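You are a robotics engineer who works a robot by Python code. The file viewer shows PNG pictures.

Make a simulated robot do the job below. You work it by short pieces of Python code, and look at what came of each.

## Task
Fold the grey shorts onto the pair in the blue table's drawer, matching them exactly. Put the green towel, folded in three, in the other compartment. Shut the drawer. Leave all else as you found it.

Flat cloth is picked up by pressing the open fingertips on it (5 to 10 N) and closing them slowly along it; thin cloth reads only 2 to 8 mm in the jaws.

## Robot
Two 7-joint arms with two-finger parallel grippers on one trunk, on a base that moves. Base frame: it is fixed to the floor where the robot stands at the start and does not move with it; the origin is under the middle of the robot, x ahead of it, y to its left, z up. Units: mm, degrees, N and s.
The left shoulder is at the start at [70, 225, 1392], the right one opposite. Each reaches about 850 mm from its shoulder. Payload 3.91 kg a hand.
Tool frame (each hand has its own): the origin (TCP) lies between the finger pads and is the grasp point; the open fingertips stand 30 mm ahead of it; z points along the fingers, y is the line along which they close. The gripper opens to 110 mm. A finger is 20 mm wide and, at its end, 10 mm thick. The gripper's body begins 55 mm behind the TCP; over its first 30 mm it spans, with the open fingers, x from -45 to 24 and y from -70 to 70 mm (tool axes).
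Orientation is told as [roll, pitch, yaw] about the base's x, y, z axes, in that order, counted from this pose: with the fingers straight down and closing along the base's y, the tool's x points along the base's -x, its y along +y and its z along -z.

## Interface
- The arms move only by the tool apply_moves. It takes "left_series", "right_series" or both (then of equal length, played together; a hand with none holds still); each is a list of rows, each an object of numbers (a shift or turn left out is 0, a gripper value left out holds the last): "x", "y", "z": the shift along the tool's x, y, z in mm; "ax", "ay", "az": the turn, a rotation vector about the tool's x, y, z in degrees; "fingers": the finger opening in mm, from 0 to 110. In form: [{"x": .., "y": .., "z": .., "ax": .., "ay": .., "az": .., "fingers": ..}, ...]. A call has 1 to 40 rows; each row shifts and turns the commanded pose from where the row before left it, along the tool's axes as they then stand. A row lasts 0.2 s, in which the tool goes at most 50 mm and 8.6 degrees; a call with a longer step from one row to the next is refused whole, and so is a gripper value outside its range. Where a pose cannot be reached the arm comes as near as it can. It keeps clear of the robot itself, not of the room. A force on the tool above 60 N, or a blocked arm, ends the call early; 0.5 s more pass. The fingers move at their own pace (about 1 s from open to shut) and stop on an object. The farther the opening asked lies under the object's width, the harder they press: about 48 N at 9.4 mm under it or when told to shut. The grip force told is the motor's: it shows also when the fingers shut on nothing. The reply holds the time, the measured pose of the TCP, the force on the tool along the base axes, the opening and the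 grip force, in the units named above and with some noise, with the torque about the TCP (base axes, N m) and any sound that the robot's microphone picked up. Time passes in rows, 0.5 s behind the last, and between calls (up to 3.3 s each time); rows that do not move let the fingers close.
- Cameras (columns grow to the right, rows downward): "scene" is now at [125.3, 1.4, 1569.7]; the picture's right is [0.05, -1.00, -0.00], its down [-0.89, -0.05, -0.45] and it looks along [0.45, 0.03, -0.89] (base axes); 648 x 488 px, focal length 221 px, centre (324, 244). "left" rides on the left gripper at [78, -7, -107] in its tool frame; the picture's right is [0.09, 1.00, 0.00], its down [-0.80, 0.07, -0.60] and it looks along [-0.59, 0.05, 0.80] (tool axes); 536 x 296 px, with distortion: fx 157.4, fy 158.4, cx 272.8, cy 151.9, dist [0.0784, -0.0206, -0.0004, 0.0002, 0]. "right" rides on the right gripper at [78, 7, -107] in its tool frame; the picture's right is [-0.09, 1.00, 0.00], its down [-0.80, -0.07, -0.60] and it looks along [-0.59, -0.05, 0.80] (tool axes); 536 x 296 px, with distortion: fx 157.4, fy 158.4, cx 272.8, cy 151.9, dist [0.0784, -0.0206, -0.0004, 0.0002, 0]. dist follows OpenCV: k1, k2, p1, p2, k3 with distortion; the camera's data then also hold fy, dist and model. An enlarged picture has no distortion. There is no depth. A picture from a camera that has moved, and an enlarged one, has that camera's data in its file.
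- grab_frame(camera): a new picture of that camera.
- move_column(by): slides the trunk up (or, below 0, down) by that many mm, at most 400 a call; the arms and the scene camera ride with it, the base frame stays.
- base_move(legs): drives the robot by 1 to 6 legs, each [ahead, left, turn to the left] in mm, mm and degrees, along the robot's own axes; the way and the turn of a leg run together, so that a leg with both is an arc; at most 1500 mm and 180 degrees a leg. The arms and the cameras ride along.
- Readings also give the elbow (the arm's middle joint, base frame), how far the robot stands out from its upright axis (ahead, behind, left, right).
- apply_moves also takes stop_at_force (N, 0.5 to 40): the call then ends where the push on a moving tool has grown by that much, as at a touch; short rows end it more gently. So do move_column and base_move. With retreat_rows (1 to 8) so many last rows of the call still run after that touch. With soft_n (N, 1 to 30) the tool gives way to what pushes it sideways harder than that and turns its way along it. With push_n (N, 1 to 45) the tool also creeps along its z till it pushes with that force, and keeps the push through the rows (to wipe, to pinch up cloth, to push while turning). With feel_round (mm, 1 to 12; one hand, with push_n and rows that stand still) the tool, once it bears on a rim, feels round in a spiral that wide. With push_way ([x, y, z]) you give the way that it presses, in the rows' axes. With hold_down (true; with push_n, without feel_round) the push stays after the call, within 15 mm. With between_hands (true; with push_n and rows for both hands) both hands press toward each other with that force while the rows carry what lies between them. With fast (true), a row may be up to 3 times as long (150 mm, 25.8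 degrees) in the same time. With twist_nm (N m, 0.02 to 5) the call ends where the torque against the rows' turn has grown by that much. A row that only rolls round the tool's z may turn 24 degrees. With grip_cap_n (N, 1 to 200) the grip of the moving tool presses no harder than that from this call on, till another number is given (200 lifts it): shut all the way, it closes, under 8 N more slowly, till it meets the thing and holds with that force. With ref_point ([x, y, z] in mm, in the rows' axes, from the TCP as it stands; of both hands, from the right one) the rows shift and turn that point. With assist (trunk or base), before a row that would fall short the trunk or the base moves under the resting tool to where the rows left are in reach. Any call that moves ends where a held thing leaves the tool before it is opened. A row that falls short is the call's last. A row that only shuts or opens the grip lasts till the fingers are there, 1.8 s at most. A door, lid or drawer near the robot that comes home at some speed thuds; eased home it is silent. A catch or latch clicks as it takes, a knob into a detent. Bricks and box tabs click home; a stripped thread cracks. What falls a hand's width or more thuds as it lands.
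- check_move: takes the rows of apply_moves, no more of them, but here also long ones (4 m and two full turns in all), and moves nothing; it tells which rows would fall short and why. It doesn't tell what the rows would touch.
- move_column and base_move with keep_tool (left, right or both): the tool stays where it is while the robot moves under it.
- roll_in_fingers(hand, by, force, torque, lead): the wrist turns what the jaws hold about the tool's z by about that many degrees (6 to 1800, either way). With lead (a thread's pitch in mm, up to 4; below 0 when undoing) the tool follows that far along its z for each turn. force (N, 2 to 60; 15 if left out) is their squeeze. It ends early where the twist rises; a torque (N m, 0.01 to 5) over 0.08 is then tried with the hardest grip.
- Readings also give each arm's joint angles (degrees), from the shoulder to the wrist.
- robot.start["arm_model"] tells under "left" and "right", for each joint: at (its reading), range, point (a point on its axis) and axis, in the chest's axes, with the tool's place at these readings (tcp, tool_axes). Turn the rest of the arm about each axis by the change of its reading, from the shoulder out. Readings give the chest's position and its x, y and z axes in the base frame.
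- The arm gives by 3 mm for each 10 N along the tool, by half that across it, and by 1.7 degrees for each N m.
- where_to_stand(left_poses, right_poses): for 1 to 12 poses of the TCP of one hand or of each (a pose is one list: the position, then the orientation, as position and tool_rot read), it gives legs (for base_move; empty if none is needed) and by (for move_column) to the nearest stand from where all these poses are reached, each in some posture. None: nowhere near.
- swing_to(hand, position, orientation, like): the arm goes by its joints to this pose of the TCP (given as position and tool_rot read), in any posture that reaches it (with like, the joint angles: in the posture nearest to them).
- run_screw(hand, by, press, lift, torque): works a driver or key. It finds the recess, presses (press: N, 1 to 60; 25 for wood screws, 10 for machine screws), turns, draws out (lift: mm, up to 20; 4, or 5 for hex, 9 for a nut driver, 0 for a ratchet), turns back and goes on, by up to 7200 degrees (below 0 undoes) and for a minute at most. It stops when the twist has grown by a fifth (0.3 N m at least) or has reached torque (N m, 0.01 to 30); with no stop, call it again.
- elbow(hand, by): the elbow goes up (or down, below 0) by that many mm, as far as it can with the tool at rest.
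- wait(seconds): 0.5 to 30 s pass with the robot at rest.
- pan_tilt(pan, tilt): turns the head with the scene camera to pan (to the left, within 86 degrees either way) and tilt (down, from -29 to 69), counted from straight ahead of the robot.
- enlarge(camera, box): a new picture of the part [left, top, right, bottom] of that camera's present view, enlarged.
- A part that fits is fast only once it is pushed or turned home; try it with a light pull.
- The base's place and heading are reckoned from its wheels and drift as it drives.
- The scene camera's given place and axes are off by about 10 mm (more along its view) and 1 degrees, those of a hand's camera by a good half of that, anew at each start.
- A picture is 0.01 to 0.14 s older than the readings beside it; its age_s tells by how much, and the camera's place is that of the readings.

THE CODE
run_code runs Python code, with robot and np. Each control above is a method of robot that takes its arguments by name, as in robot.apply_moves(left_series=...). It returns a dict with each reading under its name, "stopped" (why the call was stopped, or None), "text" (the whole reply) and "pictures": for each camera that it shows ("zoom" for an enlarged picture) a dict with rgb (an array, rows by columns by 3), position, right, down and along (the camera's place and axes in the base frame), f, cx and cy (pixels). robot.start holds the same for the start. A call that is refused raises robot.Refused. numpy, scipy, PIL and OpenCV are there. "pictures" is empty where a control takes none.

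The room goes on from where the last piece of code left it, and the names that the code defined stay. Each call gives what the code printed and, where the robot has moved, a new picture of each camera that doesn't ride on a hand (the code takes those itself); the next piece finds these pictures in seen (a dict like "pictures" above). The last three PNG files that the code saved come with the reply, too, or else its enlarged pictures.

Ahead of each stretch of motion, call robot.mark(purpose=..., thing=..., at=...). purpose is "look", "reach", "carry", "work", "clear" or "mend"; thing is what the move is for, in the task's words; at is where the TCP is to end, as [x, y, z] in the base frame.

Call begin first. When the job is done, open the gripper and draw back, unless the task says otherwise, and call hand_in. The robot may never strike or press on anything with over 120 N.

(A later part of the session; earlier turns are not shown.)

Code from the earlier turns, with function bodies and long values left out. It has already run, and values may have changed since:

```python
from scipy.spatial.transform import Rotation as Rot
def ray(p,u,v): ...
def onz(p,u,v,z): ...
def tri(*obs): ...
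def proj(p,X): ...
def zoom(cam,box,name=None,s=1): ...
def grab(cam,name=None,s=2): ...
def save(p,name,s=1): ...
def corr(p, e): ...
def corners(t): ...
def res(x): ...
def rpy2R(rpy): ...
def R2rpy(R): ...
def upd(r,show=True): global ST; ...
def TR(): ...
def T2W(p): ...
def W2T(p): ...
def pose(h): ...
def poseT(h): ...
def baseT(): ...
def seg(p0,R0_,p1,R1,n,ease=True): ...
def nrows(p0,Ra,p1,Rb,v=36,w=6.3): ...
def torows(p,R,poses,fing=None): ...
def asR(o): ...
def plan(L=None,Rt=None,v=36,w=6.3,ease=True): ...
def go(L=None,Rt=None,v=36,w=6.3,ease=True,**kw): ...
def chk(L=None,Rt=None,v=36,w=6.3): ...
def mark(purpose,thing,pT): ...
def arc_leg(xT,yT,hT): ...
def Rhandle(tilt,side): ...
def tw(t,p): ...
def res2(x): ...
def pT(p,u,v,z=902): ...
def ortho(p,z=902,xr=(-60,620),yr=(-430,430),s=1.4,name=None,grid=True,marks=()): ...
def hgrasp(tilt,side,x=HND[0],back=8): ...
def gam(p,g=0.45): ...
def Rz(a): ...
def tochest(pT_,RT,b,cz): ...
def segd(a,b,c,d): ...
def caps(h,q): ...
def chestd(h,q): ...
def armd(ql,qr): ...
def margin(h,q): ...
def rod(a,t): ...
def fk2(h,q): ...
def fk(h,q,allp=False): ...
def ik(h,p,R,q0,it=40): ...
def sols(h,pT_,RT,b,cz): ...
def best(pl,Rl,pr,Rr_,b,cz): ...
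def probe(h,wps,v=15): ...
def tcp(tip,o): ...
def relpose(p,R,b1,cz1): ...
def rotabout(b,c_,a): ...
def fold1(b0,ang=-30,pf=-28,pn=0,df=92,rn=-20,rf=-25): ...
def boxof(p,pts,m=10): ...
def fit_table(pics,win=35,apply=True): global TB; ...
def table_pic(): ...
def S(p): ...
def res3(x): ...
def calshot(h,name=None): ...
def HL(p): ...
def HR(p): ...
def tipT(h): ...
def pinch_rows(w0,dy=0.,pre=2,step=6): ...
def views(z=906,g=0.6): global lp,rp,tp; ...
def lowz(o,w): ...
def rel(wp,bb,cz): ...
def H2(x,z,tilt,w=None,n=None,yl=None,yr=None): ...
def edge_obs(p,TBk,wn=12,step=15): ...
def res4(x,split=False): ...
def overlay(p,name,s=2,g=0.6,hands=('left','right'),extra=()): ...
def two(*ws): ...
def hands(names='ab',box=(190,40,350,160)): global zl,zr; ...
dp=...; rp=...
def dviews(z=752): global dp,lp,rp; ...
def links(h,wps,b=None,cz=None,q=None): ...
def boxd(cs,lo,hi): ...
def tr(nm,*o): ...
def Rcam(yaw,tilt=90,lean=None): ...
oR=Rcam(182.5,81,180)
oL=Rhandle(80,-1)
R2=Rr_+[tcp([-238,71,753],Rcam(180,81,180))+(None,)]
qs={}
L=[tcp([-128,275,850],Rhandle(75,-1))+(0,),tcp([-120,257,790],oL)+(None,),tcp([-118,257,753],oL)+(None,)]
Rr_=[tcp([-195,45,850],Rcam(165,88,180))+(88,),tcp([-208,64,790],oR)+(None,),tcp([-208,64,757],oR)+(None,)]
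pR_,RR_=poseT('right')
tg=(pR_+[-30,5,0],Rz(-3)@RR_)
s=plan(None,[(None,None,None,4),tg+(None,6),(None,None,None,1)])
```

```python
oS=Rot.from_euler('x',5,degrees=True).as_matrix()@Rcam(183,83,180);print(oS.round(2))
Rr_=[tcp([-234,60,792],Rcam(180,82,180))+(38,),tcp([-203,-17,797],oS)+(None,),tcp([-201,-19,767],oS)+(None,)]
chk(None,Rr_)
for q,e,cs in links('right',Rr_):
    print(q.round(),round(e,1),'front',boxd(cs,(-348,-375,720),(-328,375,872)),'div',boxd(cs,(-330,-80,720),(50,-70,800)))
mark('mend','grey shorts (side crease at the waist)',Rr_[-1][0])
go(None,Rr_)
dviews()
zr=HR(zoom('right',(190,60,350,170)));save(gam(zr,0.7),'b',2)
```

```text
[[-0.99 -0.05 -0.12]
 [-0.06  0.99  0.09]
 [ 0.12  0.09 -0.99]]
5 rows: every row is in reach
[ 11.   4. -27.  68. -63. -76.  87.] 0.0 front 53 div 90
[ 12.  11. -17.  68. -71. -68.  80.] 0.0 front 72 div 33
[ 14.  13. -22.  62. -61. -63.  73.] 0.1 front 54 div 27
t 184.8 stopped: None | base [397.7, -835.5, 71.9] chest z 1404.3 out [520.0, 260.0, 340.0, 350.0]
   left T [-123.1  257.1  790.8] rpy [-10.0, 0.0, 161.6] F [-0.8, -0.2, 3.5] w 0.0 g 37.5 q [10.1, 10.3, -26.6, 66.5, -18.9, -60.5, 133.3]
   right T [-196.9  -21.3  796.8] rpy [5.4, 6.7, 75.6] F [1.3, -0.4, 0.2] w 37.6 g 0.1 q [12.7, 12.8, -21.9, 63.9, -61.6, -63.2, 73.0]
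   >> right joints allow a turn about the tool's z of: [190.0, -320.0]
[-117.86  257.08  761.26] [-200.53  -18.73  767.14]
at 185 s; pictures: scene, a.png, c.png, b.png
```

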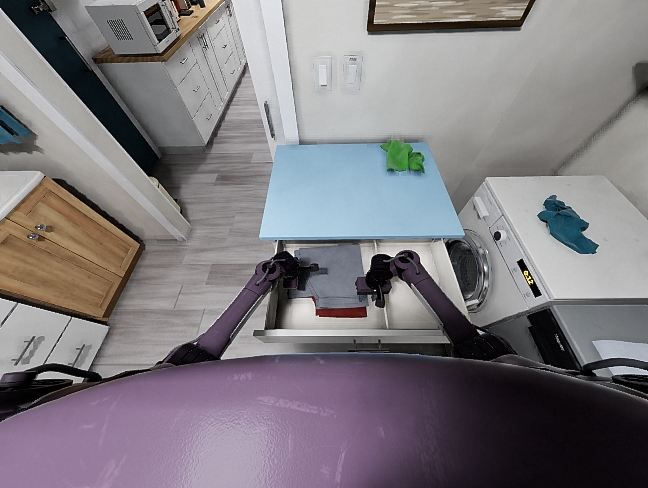

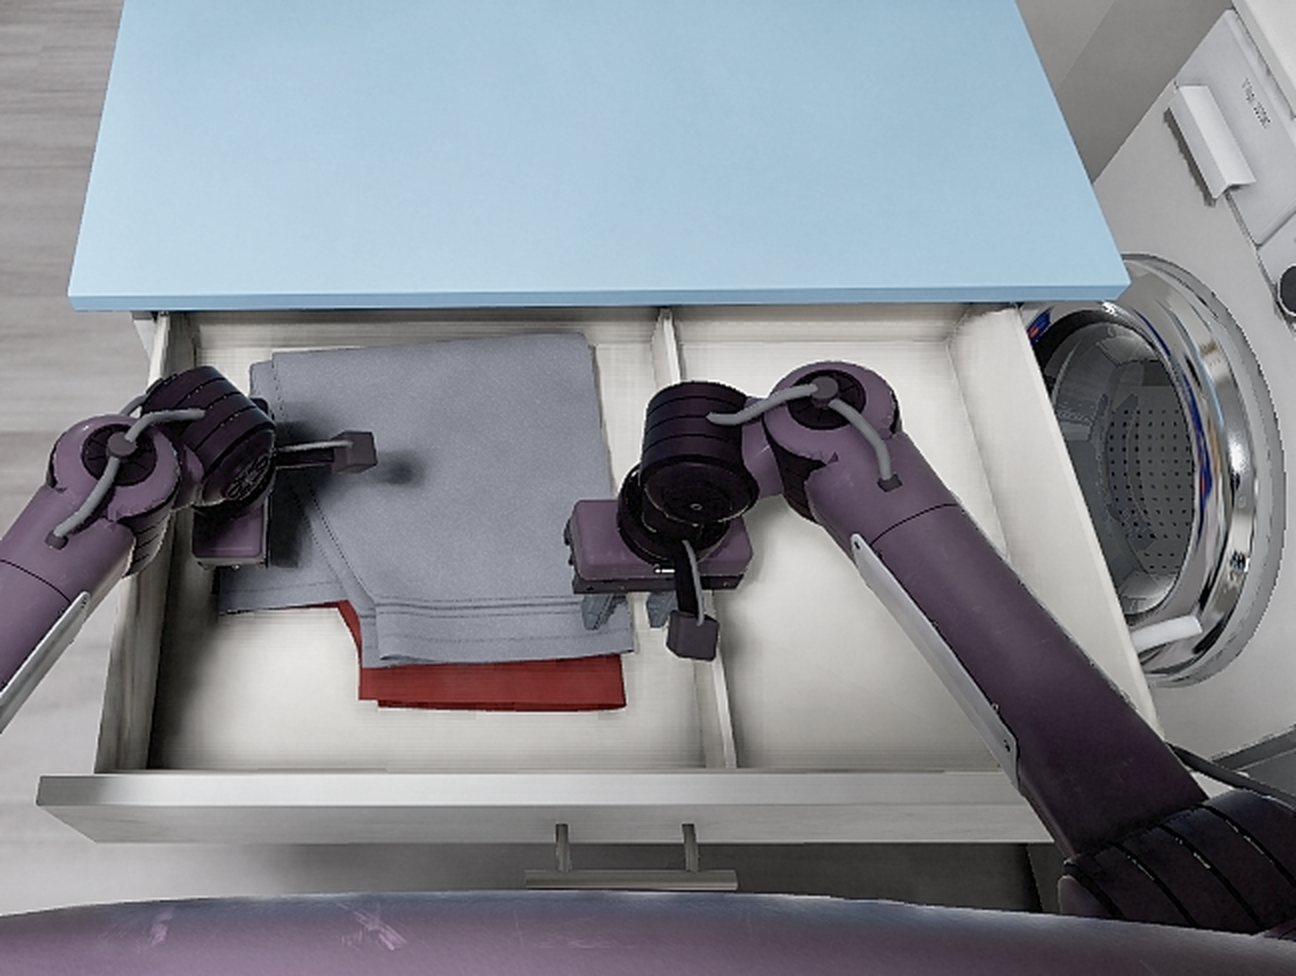

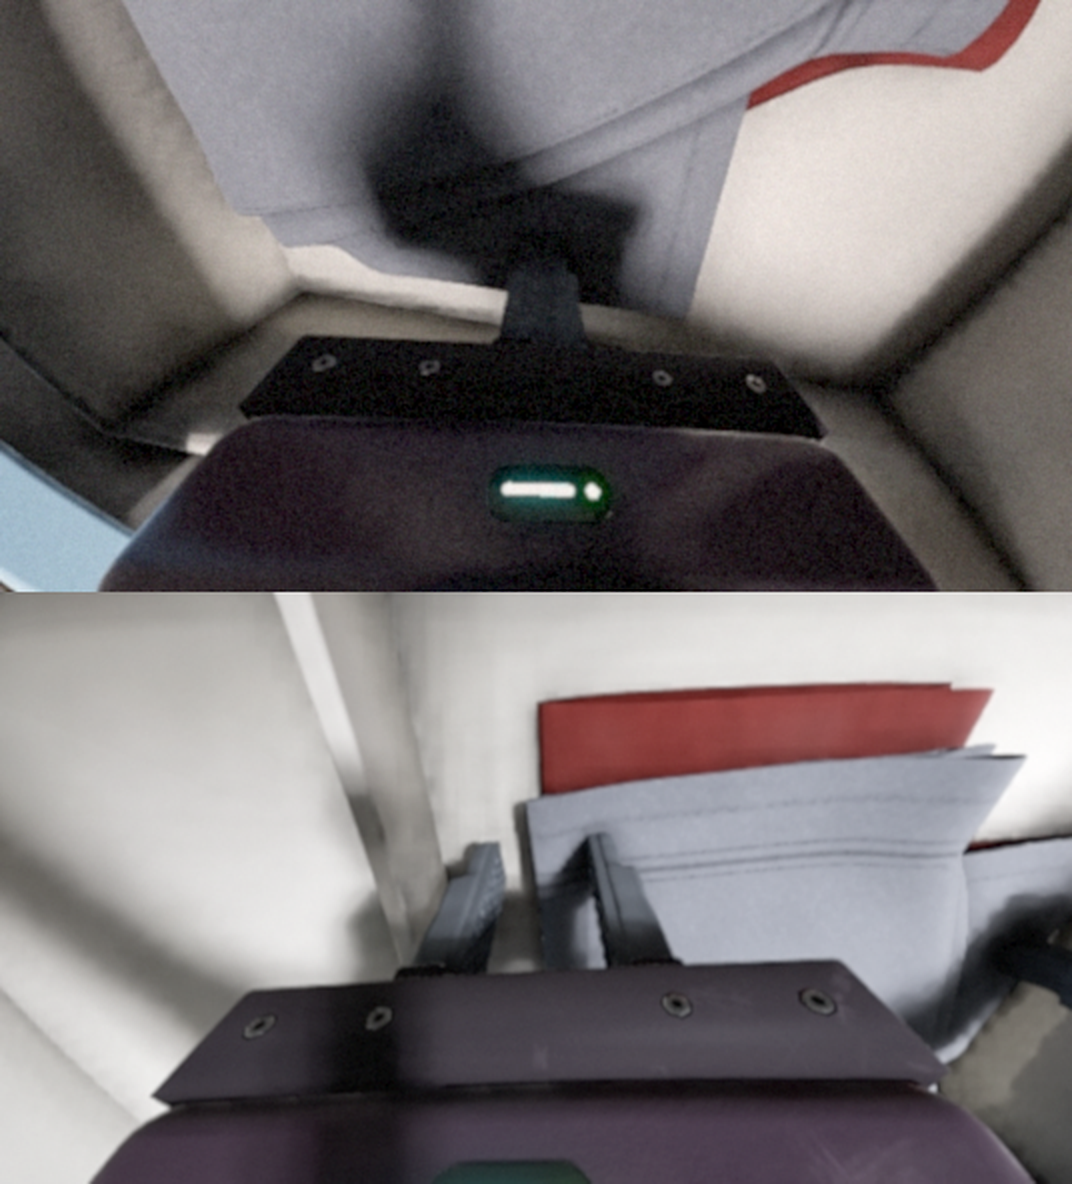

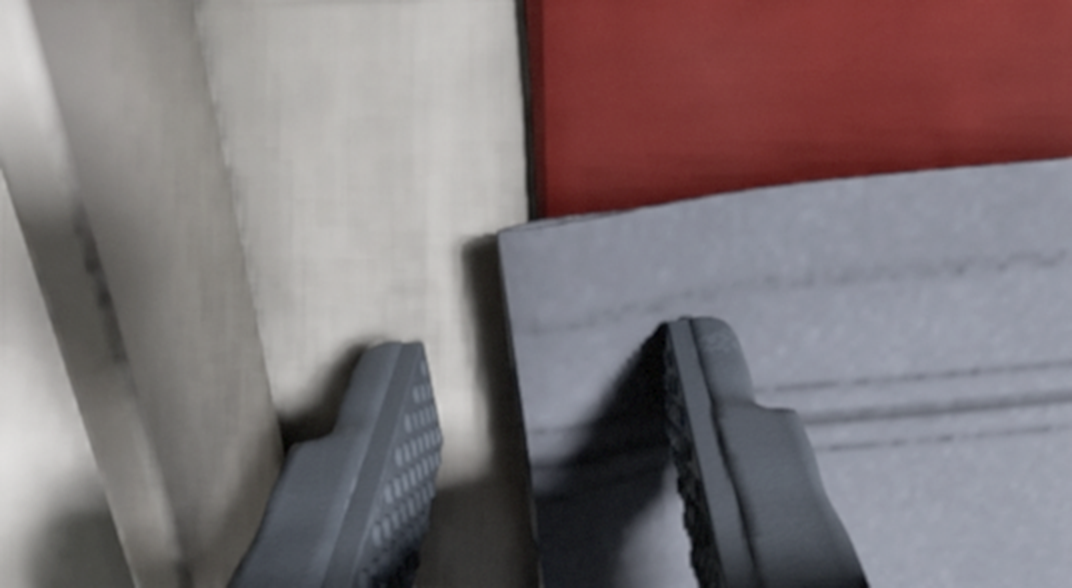

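```python
p=S(grab('scene'));z2=S(zoom('scene',boxof(p,[[-130,70,760],[-130,-70,760],[-280,70,760],[-280,-70,760]],2)));save(gam(z2,0.7),'a',2)
tr('corner',(dp,633,652),(zr,500,234))
tr('red corner',(dp,625,707),(rp,540,702-592))
```

```text
corner [-223.2  -27.7  747.9] [1.6, 1.6]
red corner [-262.8  -18.9  747.4] [2.0, 2.0]
at 185 s; pictures: a.png
```

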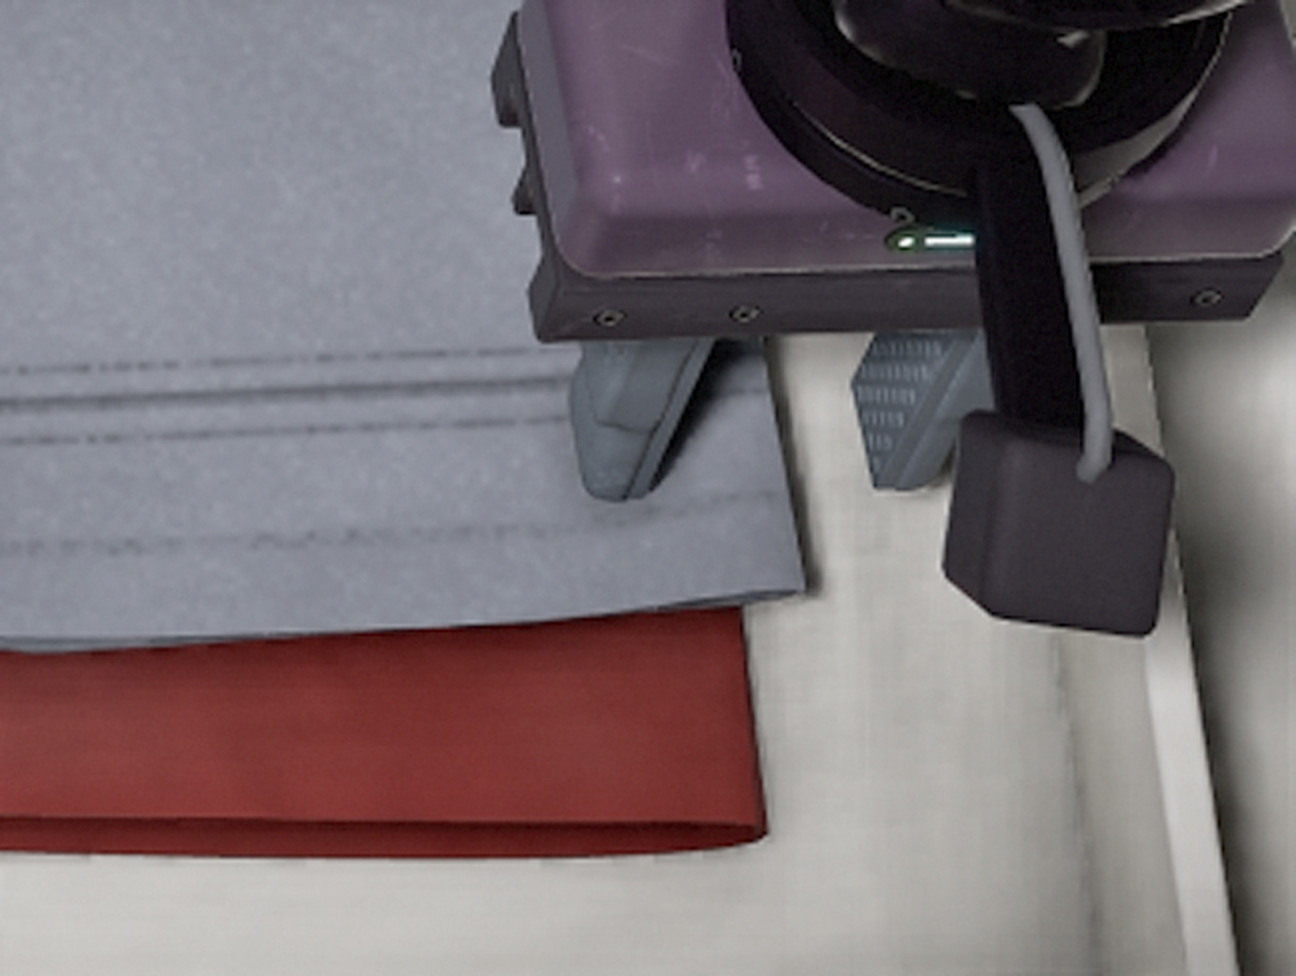

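```python
oS=Rot.from_euler('x',11,degrees=True).as_matrix()@Rcam(183,85,180)
w_=[tcp([-201,-16,760],oS)+(33,3)]
chk(None,w_)
for q,e,cs in links('right',w_): print(q.round(),round(e,1),'front',boxd(cs,(-348,-375,720),(-328,375,872)),'div',boxd(cs,(-330,-80,720),(50,-70,795)))
go(None,w_)
upd(robot.apply_moves(right_series=pinch_rows(33,3.2,pre=3),push_n=6))
dviews()
zr=HR(zoom('right',(190,60,350,170)));save(gam(zr,0.7),'b',2)
p=S(grab('scene'));z2=S(zoom('scene',boxof(p,[[-130,70,760],[-130,-70,760],[-280,70,760],[-280,-70,760]],2)));save(gam(z2,0.7),'c',1.5)
```

```text
3 rows: every row is in reach
[ 12.  14. -21.  63. -59. -55.  69.] 0.0 front 44 div 19
t 185.8 stopped: None | base [397.7, -835.5, 71.9] chest z 1404.4 out [520.0, 260.0, 340.0, 360.0]
   left T [-123.   257.1  790.8] rpy [-10.0, 0.0, 161.6] F [-1.0, -0.3, 3.7] w 0.0 g 37.1 q [10.1, 10.2, -26.6, 66.4, -18.9, -60.5, 133.3]
   right T [-198.7  -21.9  789.6] rpy [11.5, 4.1, 75.3] F [4.3, -1.9, 3.1] w 32.7 g 0.0 q [10.4, 14.8, -20.6, 64.9, -59.6, -55.3, 69.5]
   >> right joints allow a turn about the tool's z of: [150.0, -320.0]
t 188.0 stopped: None | base [397.7, -835.6, 71.9] chest z 1404.4 out [520.0, 260.0, 340.0, 360.0]
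   left T [-123.1  257.1  790.8] rpy [-10.0, -0.1, 161.6] F [-1.1, -0.2, 3.5] w 0.0 g 37.3 q [10.2, 10.2, -26.6, 66.3, -18.9, -60.5, 133.3]
   right T [-198.8  -10.   791.5] rpy [11.0, 4.1, 75.2] F [2.6, -1.1, 4.8] w 8.2 g 15.8 q [10.4, 13.7, -21.5, 65.4, -58.7, -56.6, 70.2]
   >> right joints allow a turn about the tool's z of: [150.0, -320.0]
[-117.86  257.14  761.26] [-201.29   -4.37  762.13]
at 188 s; pictures: scene, a.png, b.png, c.png
```

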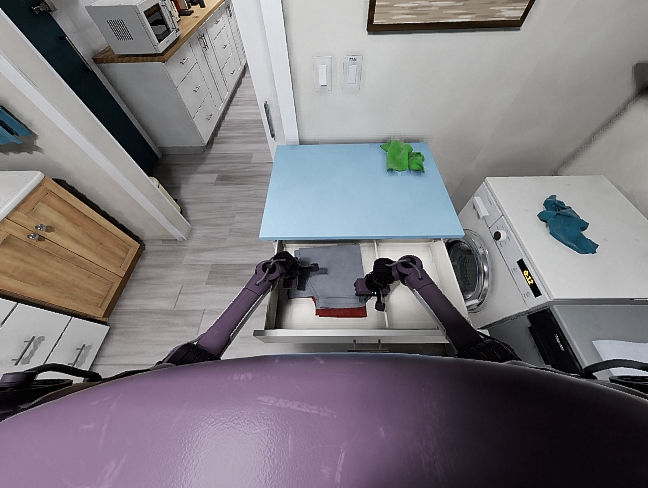

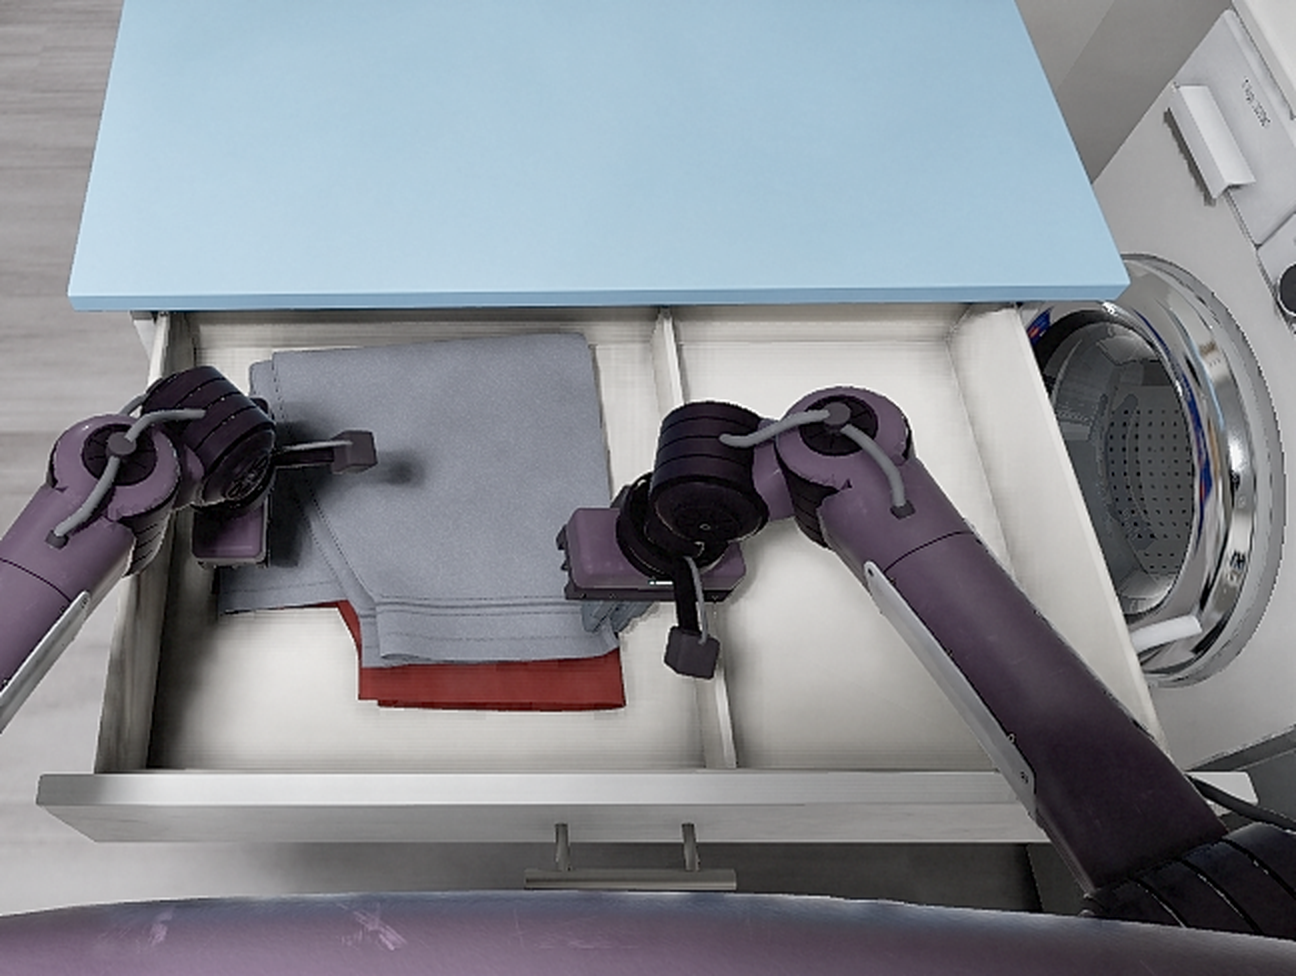

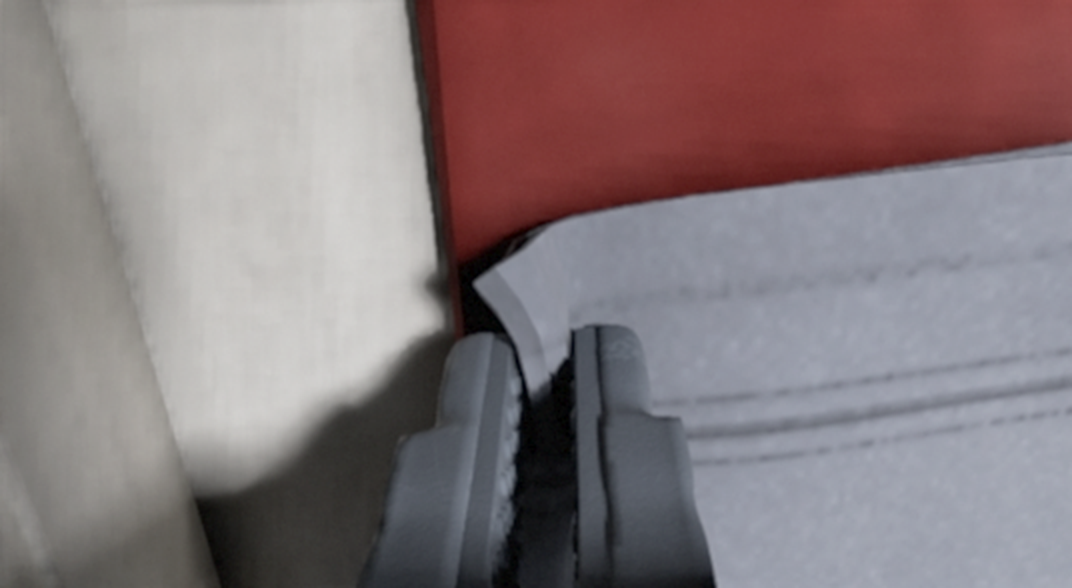

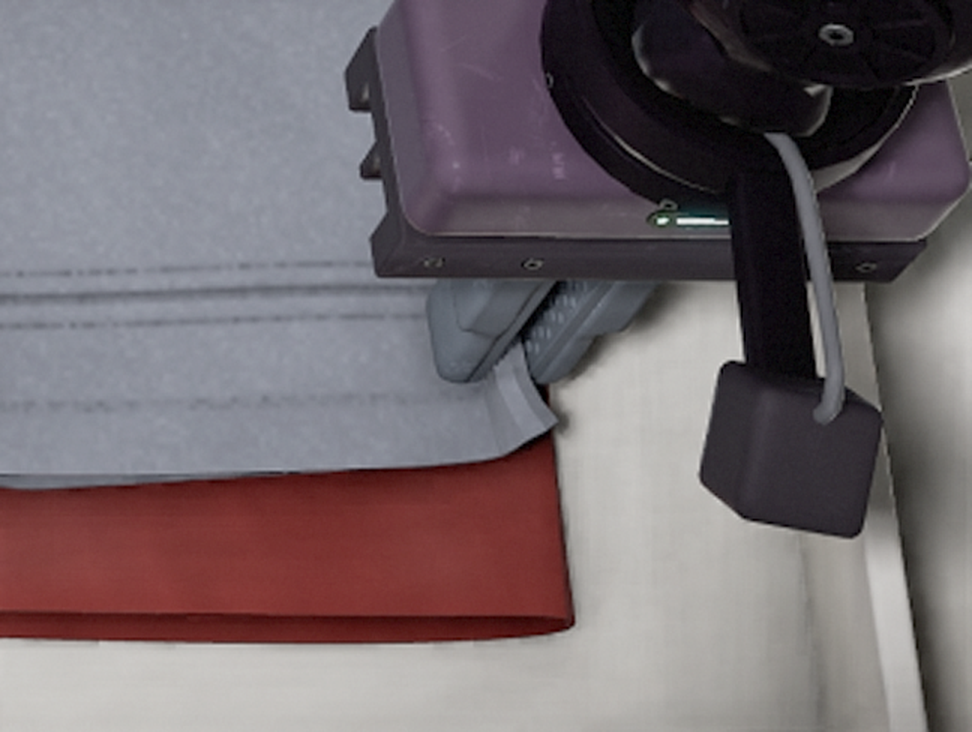

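```python
print(pT(z2,450/1.5,468/1.5,762).round(1),pT(z2,470/1.5,618/1.5,747).round(1),pT(z2,470/1.5,641/1.5,742).round(1))
pR_,RR_=poseT('right')
w_=[(None,None,None,1),(pR_+[-3,0,11],RR_,None,2),(pR_+[-33,4,12],Rz(-3)@RR_,None,6)]
for q,e,cs in links('right',w_[1:]): print(q.round(),round(e,1),'front',boxd(cs,(-348,-375,720),(-328,375,872)),'div',boxd(cs,(-330,-80,720),(50,-70,795)))
mark('work','grey shorts (square them on the red pair)',w_[-1][0])
go(None,w_)
dviews()
```

```text
[-230.6    8.   762. ] [-259.3    4.3  747. ] [-263.     4.1  742. ]
[ 10.  14. -20.  67. -62. -58.  72.] 0.0 front 47 div 33
[  4.  15. -20.  74. -61. -59.  76.] 0.0 front 26 div 34
t 190.3 stopped: None | base [397.7, -835.5, 71.9] chest z 1404.3 out [520.0, 260.0, 340.0, 360.0]
   left T [-123.   257.1  790.7] rpy [-9.9, 0.0, 161.6] F [-0.9, -0.7, 3.9] w 0.0 g 37.5 q [10.2, 10.2, -26.6, 66.4, -18.9, -60.5, 133.3]
   right T [-231.8   -5.1  802. ] rpy [11.2, 4.5, 72.5] F [0.3, 0.6, -1.5] w 8.0 g 15.4 q [3.5, 14.6, -19.5, 74.7, -61.1, -58.9, 76.0]
   >> right joints allow a turn about the tool's z of: [140.0, -330.0]
[-117.82  257.12  761.15] [-234.24    0.69  772.66]
at 190 s; pictures: scene, a.png, b.png, c.png
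```

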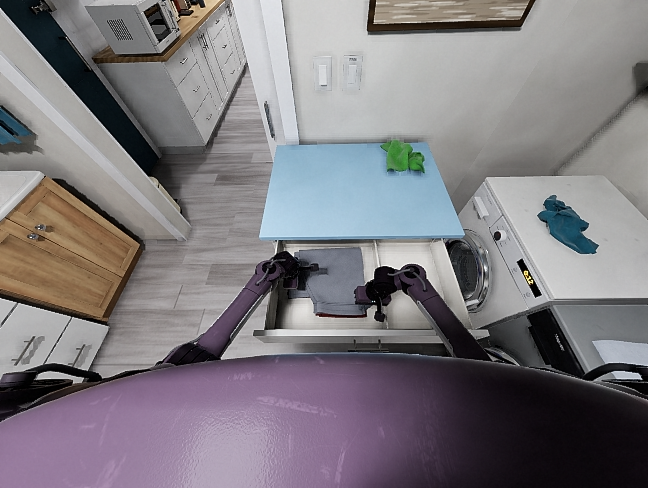

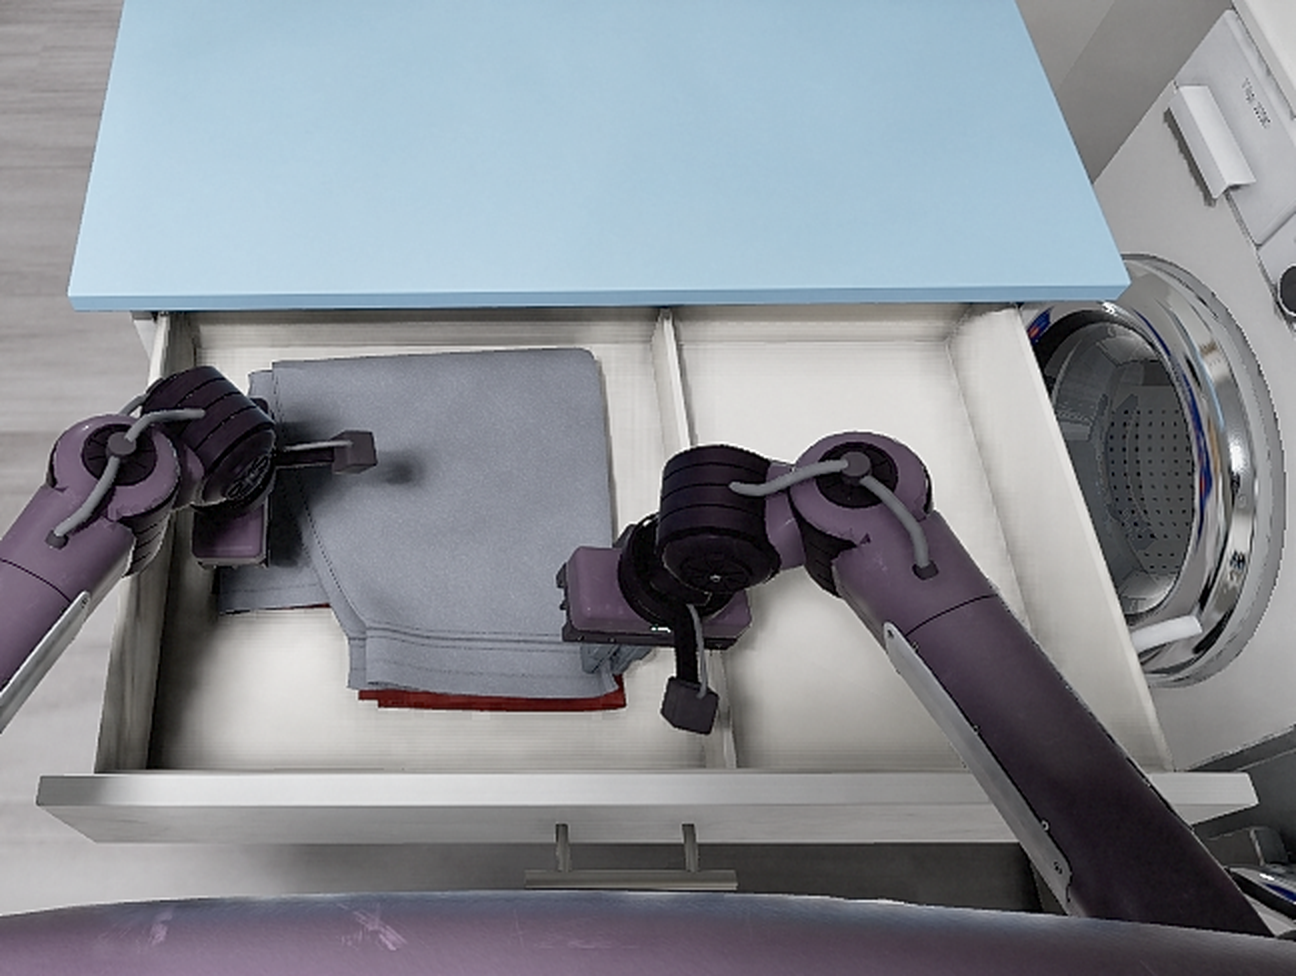

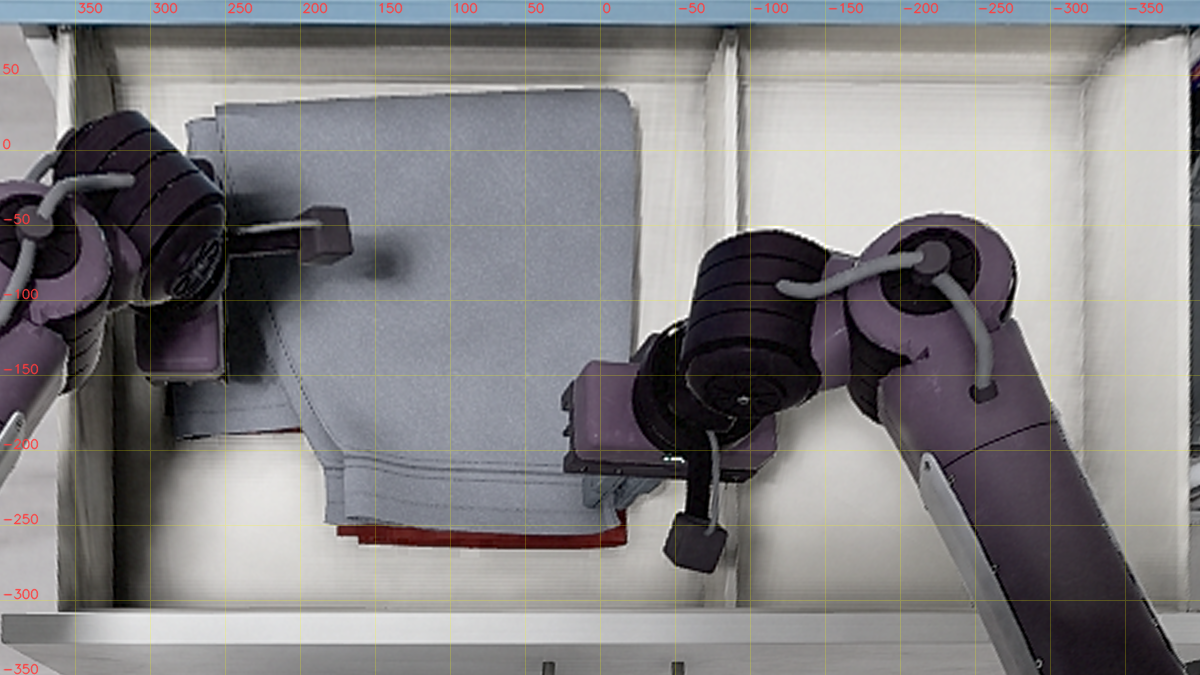

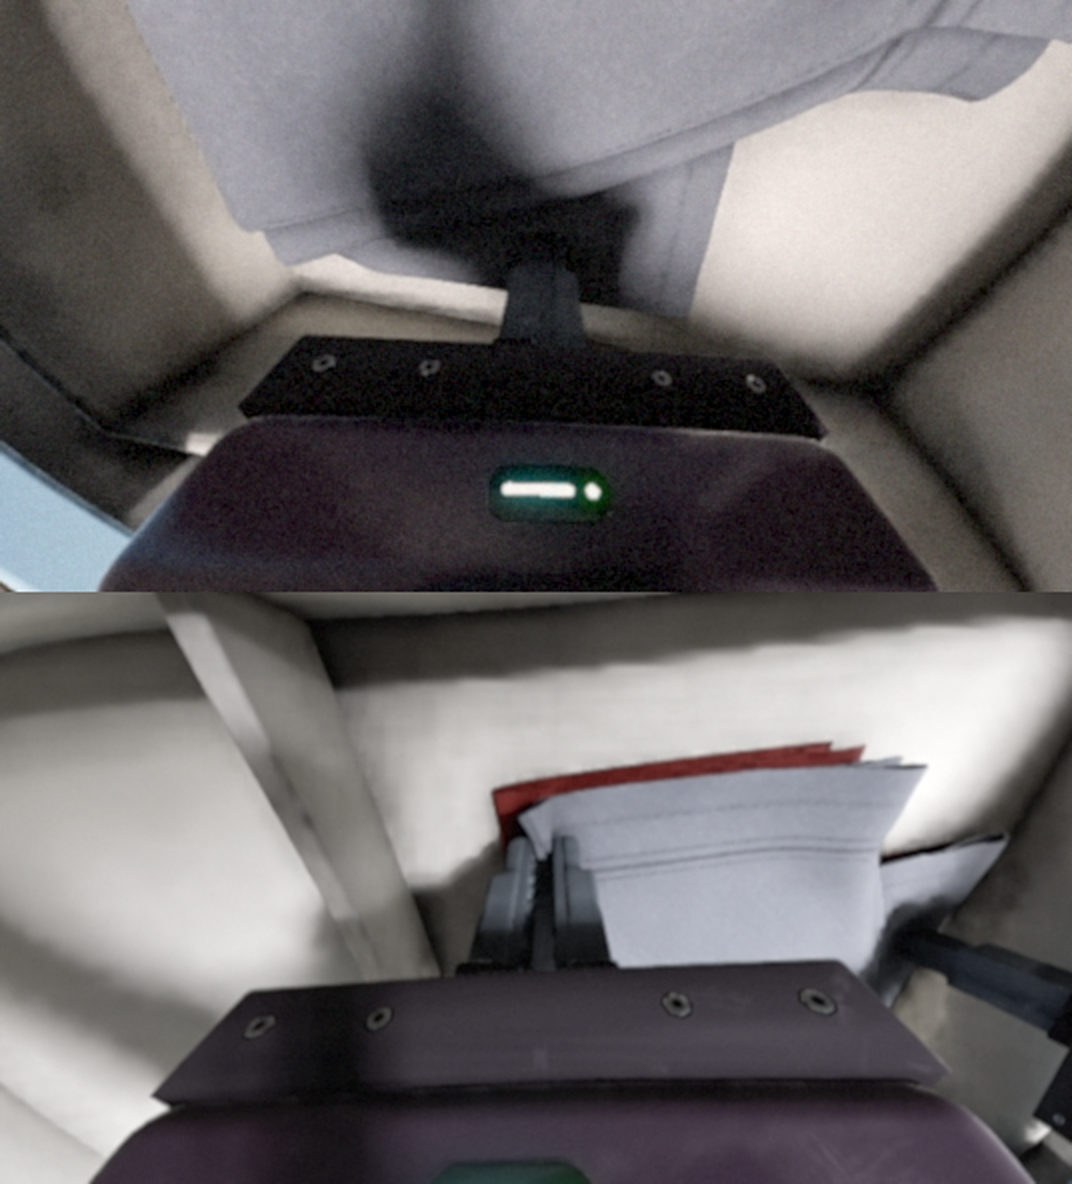

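```python
pR_,RR_=poseT('right')
p1=pR_+[-4,-2,-3];p2=pR_+[-4,-2,-8];p3=p2+RR_[:,1]*(-13)
print(RR_[:,1].round(2))
go(None,[(p1,RR_,None,2),(p2,RR_,None,1)],ease=False)
pL_,RL_=poseT('left')
Rr_=[(p3,RR_,34,3),(None,None,None,1),(p3+[0,-6,45],RR_,None,2),tcp([-190,-70,930],Rcam(178,88,0))+(50,),tcp([-130,-130,1000],Rcam(180,80,0))+(None,)]
L=[(None,None,None,3),(None,None,None,1),(pL_+[-4,3,45],RL_,None,2),tcp([-125,300,930],Rhandle(76,-1))+(50,),tcp([-100,330,1000],Rhandle(70,-1))+(None,)]
chk(L,Rr_)
for h,W in(('left',L[2:]),('right',Rr_[2:])):
    for q,e,cs in links(h,W): print(h,q.round(),round(e,1),'front',boxd(cs,(-348,-375,720),(-328,375,872)),'slab',boxd(cs,(0,-391,876),(587,391,900)))
```

```text
[0.   0.98 0.19]
t 191.3 stopped: None | base [397.7, -835.5, 71.9] chest z 1404.4 out [520.0, 260.0, 340.0, 370.0]
   left T [-123.   257.   790.8] rpy [-9.9, 0.0, 161.6] F [-1.0, -0.4, 3.6] w 0.0 g 37.2 q [10.2, 10.2, -26.6, 66.4, -18.9, -60.5, 133.3]
   right T [-236.4   -7.9  794.5] rpy [11.1, 4.5, 72.5] F [0.8, -1.3, 1.3] w 8.2 g 15.2 q [3.0, 15.2, -20.3, 74.2, -59.2, -57.8, 74.7]
   >> right joints allow a turn about the tool's z of: [140.0, -330.0]
13 rows: every row is in reach
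left [  7.  10. -22.  76. -24. -68. 135.] 0.1 front 112 slab 61
left [ -1.   4.  -3. 101. -39. -85. 132.] 0.2 front 163 slab 114
left [  2.  -3.   7. 109. -44. -91. 126.] 0.0 front 220 slab 131
right [  2.  14. -12.  80. -74. -62.  83.] 0.2 front 56 slab 182
right [   3.  -19.   23.  100.  -80. -108.   58.] 0.0 front 134 slab 175
right [  12.  -19.   32.  105.  -69. -109.   36.] 0.2 front 219 slab 152
at 191 s; pictures: scene
```

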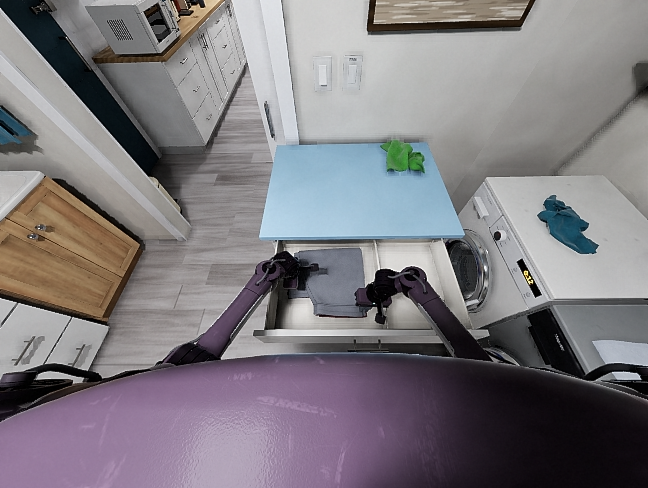

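```python
Rr_=[(p3,RR_,34,3),(None,None,None,1),(p3+[0,-6,45],RR_,None,2),tcp([-185,-70,920],Rcam(140,82,0))+(50,),tcp([-110,-120,1000],Rhandle(62,1))+(None,)]
L=[(None,None,None,3),(None,None,None,1),(pL_+[-4,3,45],RL_,None,2),tcp([-125,300,920],Rhandle(72,-1))+(50,),tcp([-100,340,1000],Rhandle(62,-1))+(None,)]
chk(L,Rr_)
for h,W in(('left',L[2:]),('right',Rr_[2:])):
    for q,e,cs in links(h,W): print(h,q.round(),round(e,1),'front',boxd(cs,(-348,-375,720),(-328,375,872)),'slab',boxd(cs,(0,-391,876),(587,391,900)))
mark('clear','grey shorts',Rr_[-1][0])
go(L,Rr_,ease=False)
p=S(grab('scene'));z1=S(zoom('scene',boxof(p,[[75,330,750],[75,-70,750],[-300,330,750],[-300,-70,750]],2)));save(gam(z1,0.6),'a',2)
_=ortho(gam(z1,0.7),z=762,xr=(-300,80),yr=(-100,380),s=2.2,name='b')
lp=HL(grab('left'));rp=HR(grab('right'));save(np.vstack([gam(lp,0.7)['rgb'],gam(rp,0.7)['rgb']]),'c',2)
```

```text
22 rows: every row is in reach
left [  7.  10. -22.  76. -24. -68. 135.] 0.1 front 112 slab 61
left [ -3.  10.  -8. 102. -34. -78. 134.] 0.1 front 148 slab 111
left [ -4.   7.   3. 113. -40. -78. 130.] 0.0 front 206 slab 131
right [  2.  14. -12.  80. -74. -62.  83.] 0.2 front 56 slab 182
right [ -2.  -6.  13. 102. -80. -94. 107.] 0.1 front 133 slab 169
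right [ -4.   7.  10. 114. -56. -77. 141.] 0.0 front 200 slab 138
t 196.4 stopped: None | base [397.7, -835.5, 71.9] chest z 1404.5 out [530.0, 260.0, 320.0, 340.0]
   left T [-115.1  340.8 1025. ] rpy [-28.0, 0.1, 161.3] F [-0.6, -0.6, -1.6] w 50.5 g 0.0 q [-5.6, 5.6, 4.5, 114.4, -39.8, -78.3, 128.1]
   right T [-124.7 -120.9 1026.7] rpy [28.1, 0.2, -18.6] F [2.5, -0.3, -1.0] w 50.0 g 0.0 q [-7.7, 2.4, 10.2, 116.5, -42.3, -78.2, 125.3]
   >> left joints allow a turn about the tool's z of: [360.0, -130.0]
   >> right joints allow a turn about the tool's z of: [130.0, -360.0]
at 196 s; pictures: scene, a.png, b.png, c.png
```

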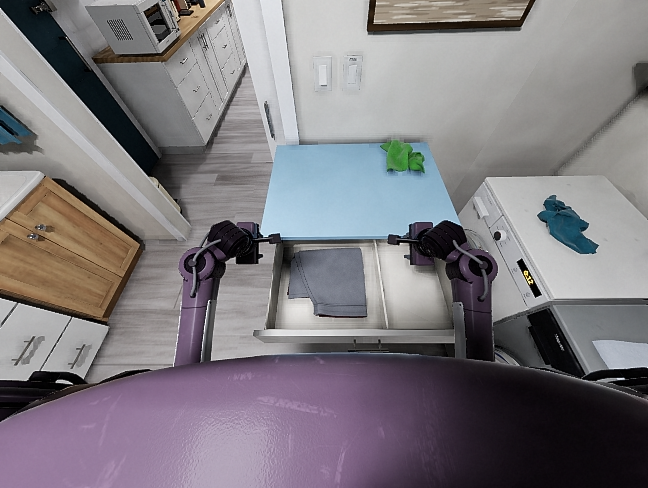

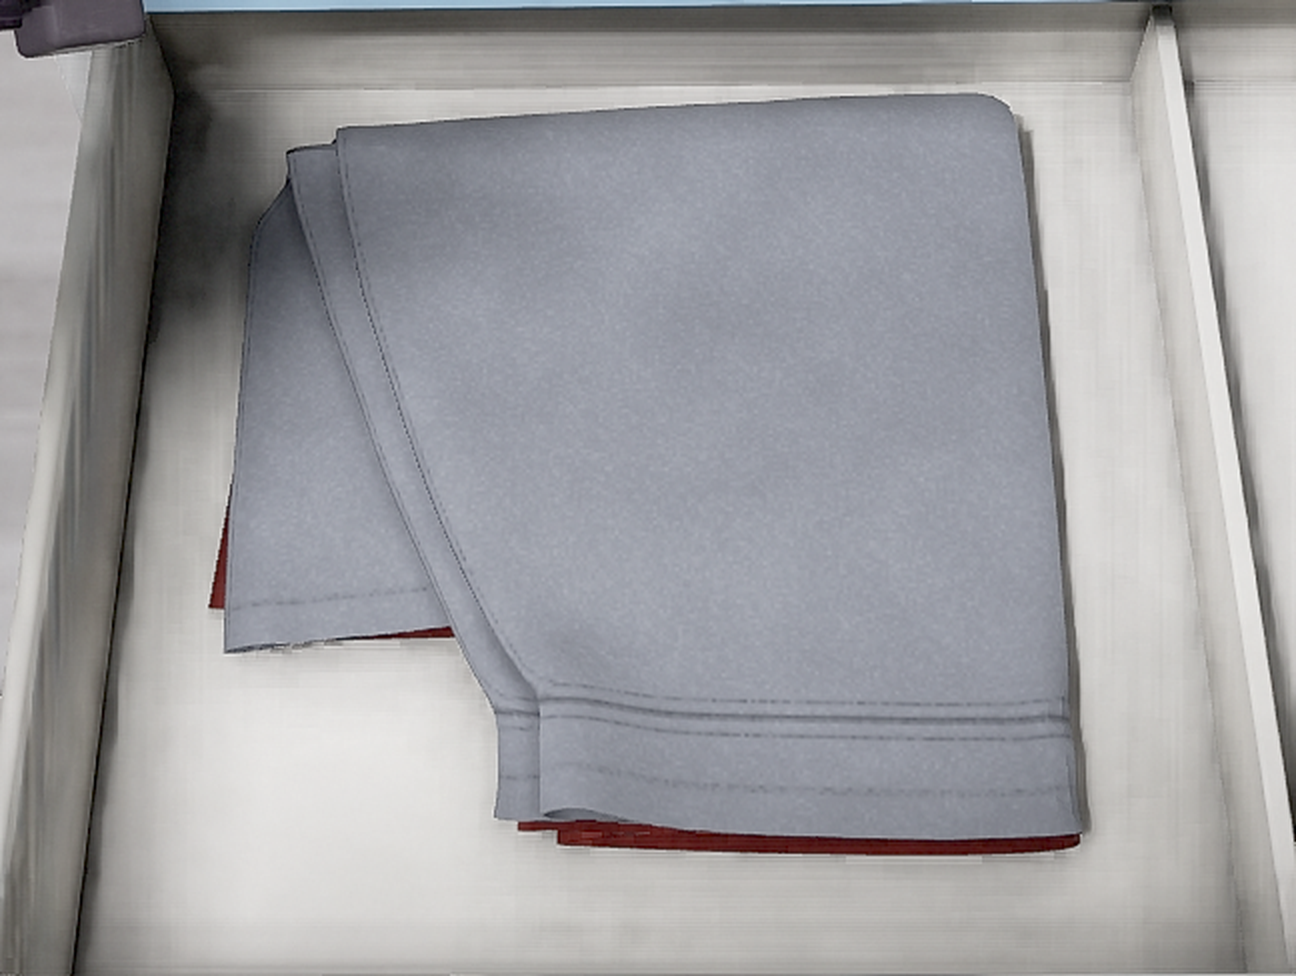

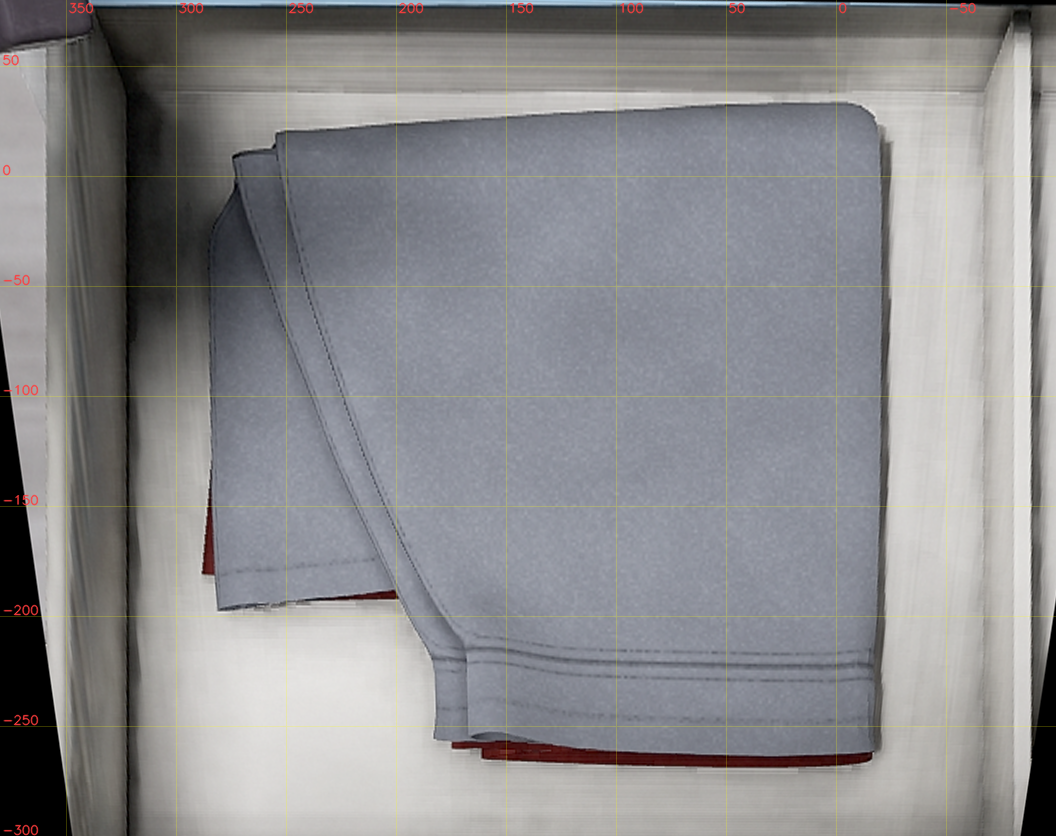

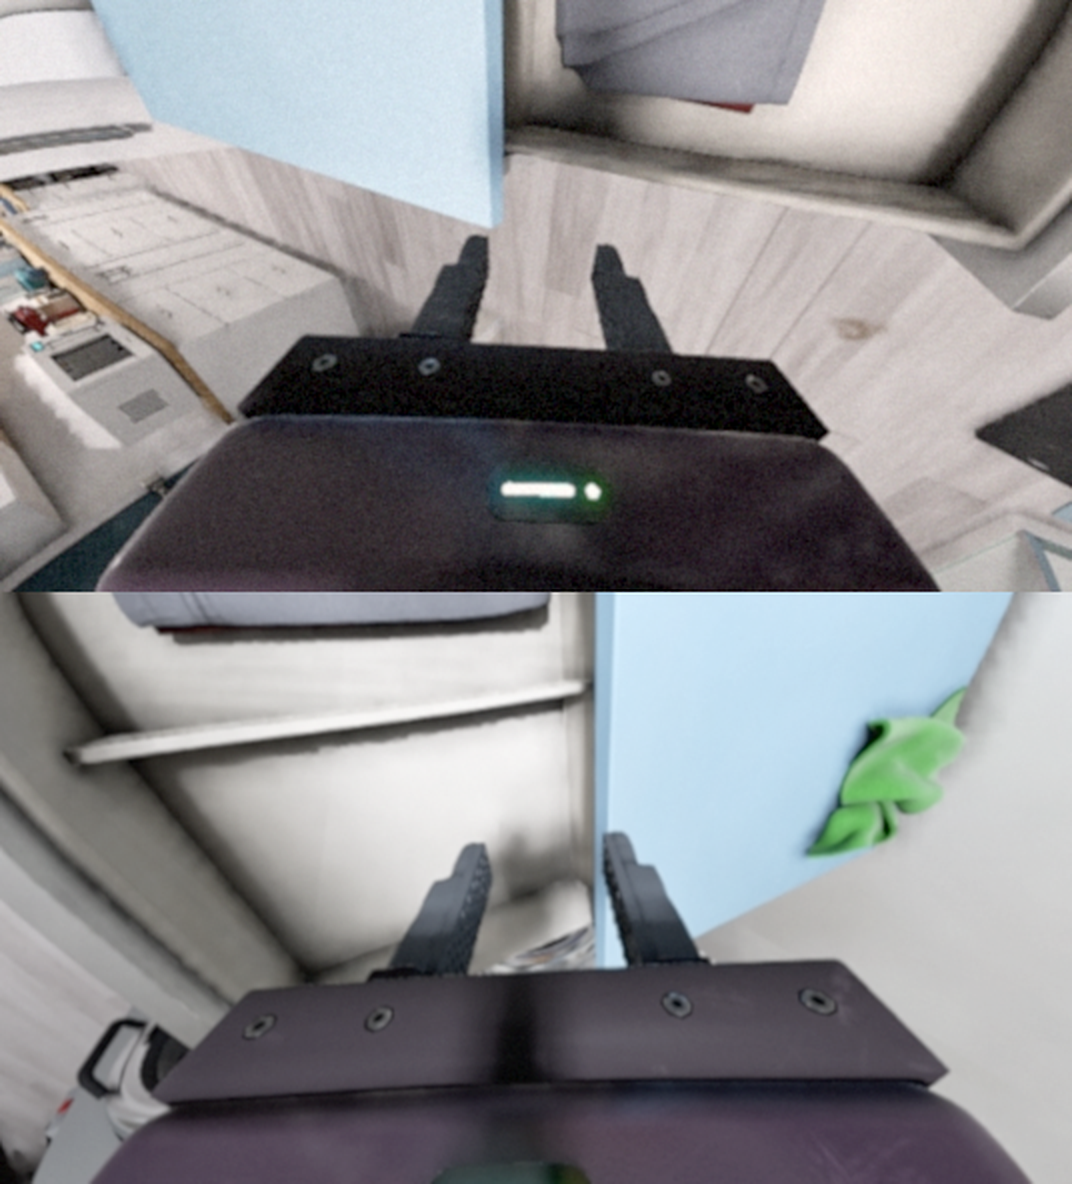

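```python
p=S(grab('scene'));tw=S(zoom('scene',boxof(p,[[590,-110,900],[590,-380,900],[300,-110,900],[300,-380,900],[590,-250,960]],2)));save(gam(tw,0.8),'a',2)
twr=HR(zoom('right',(395,35,495,140)));save(gam(twr,0.9),'b',2)
_=ortho(gam(tw,0.8),z=905,xr=(280,620),yr=(-420,-80),s=2.8,name='c')
```

```text
at 196 s; pictures: a.png, b.png, c.png
```

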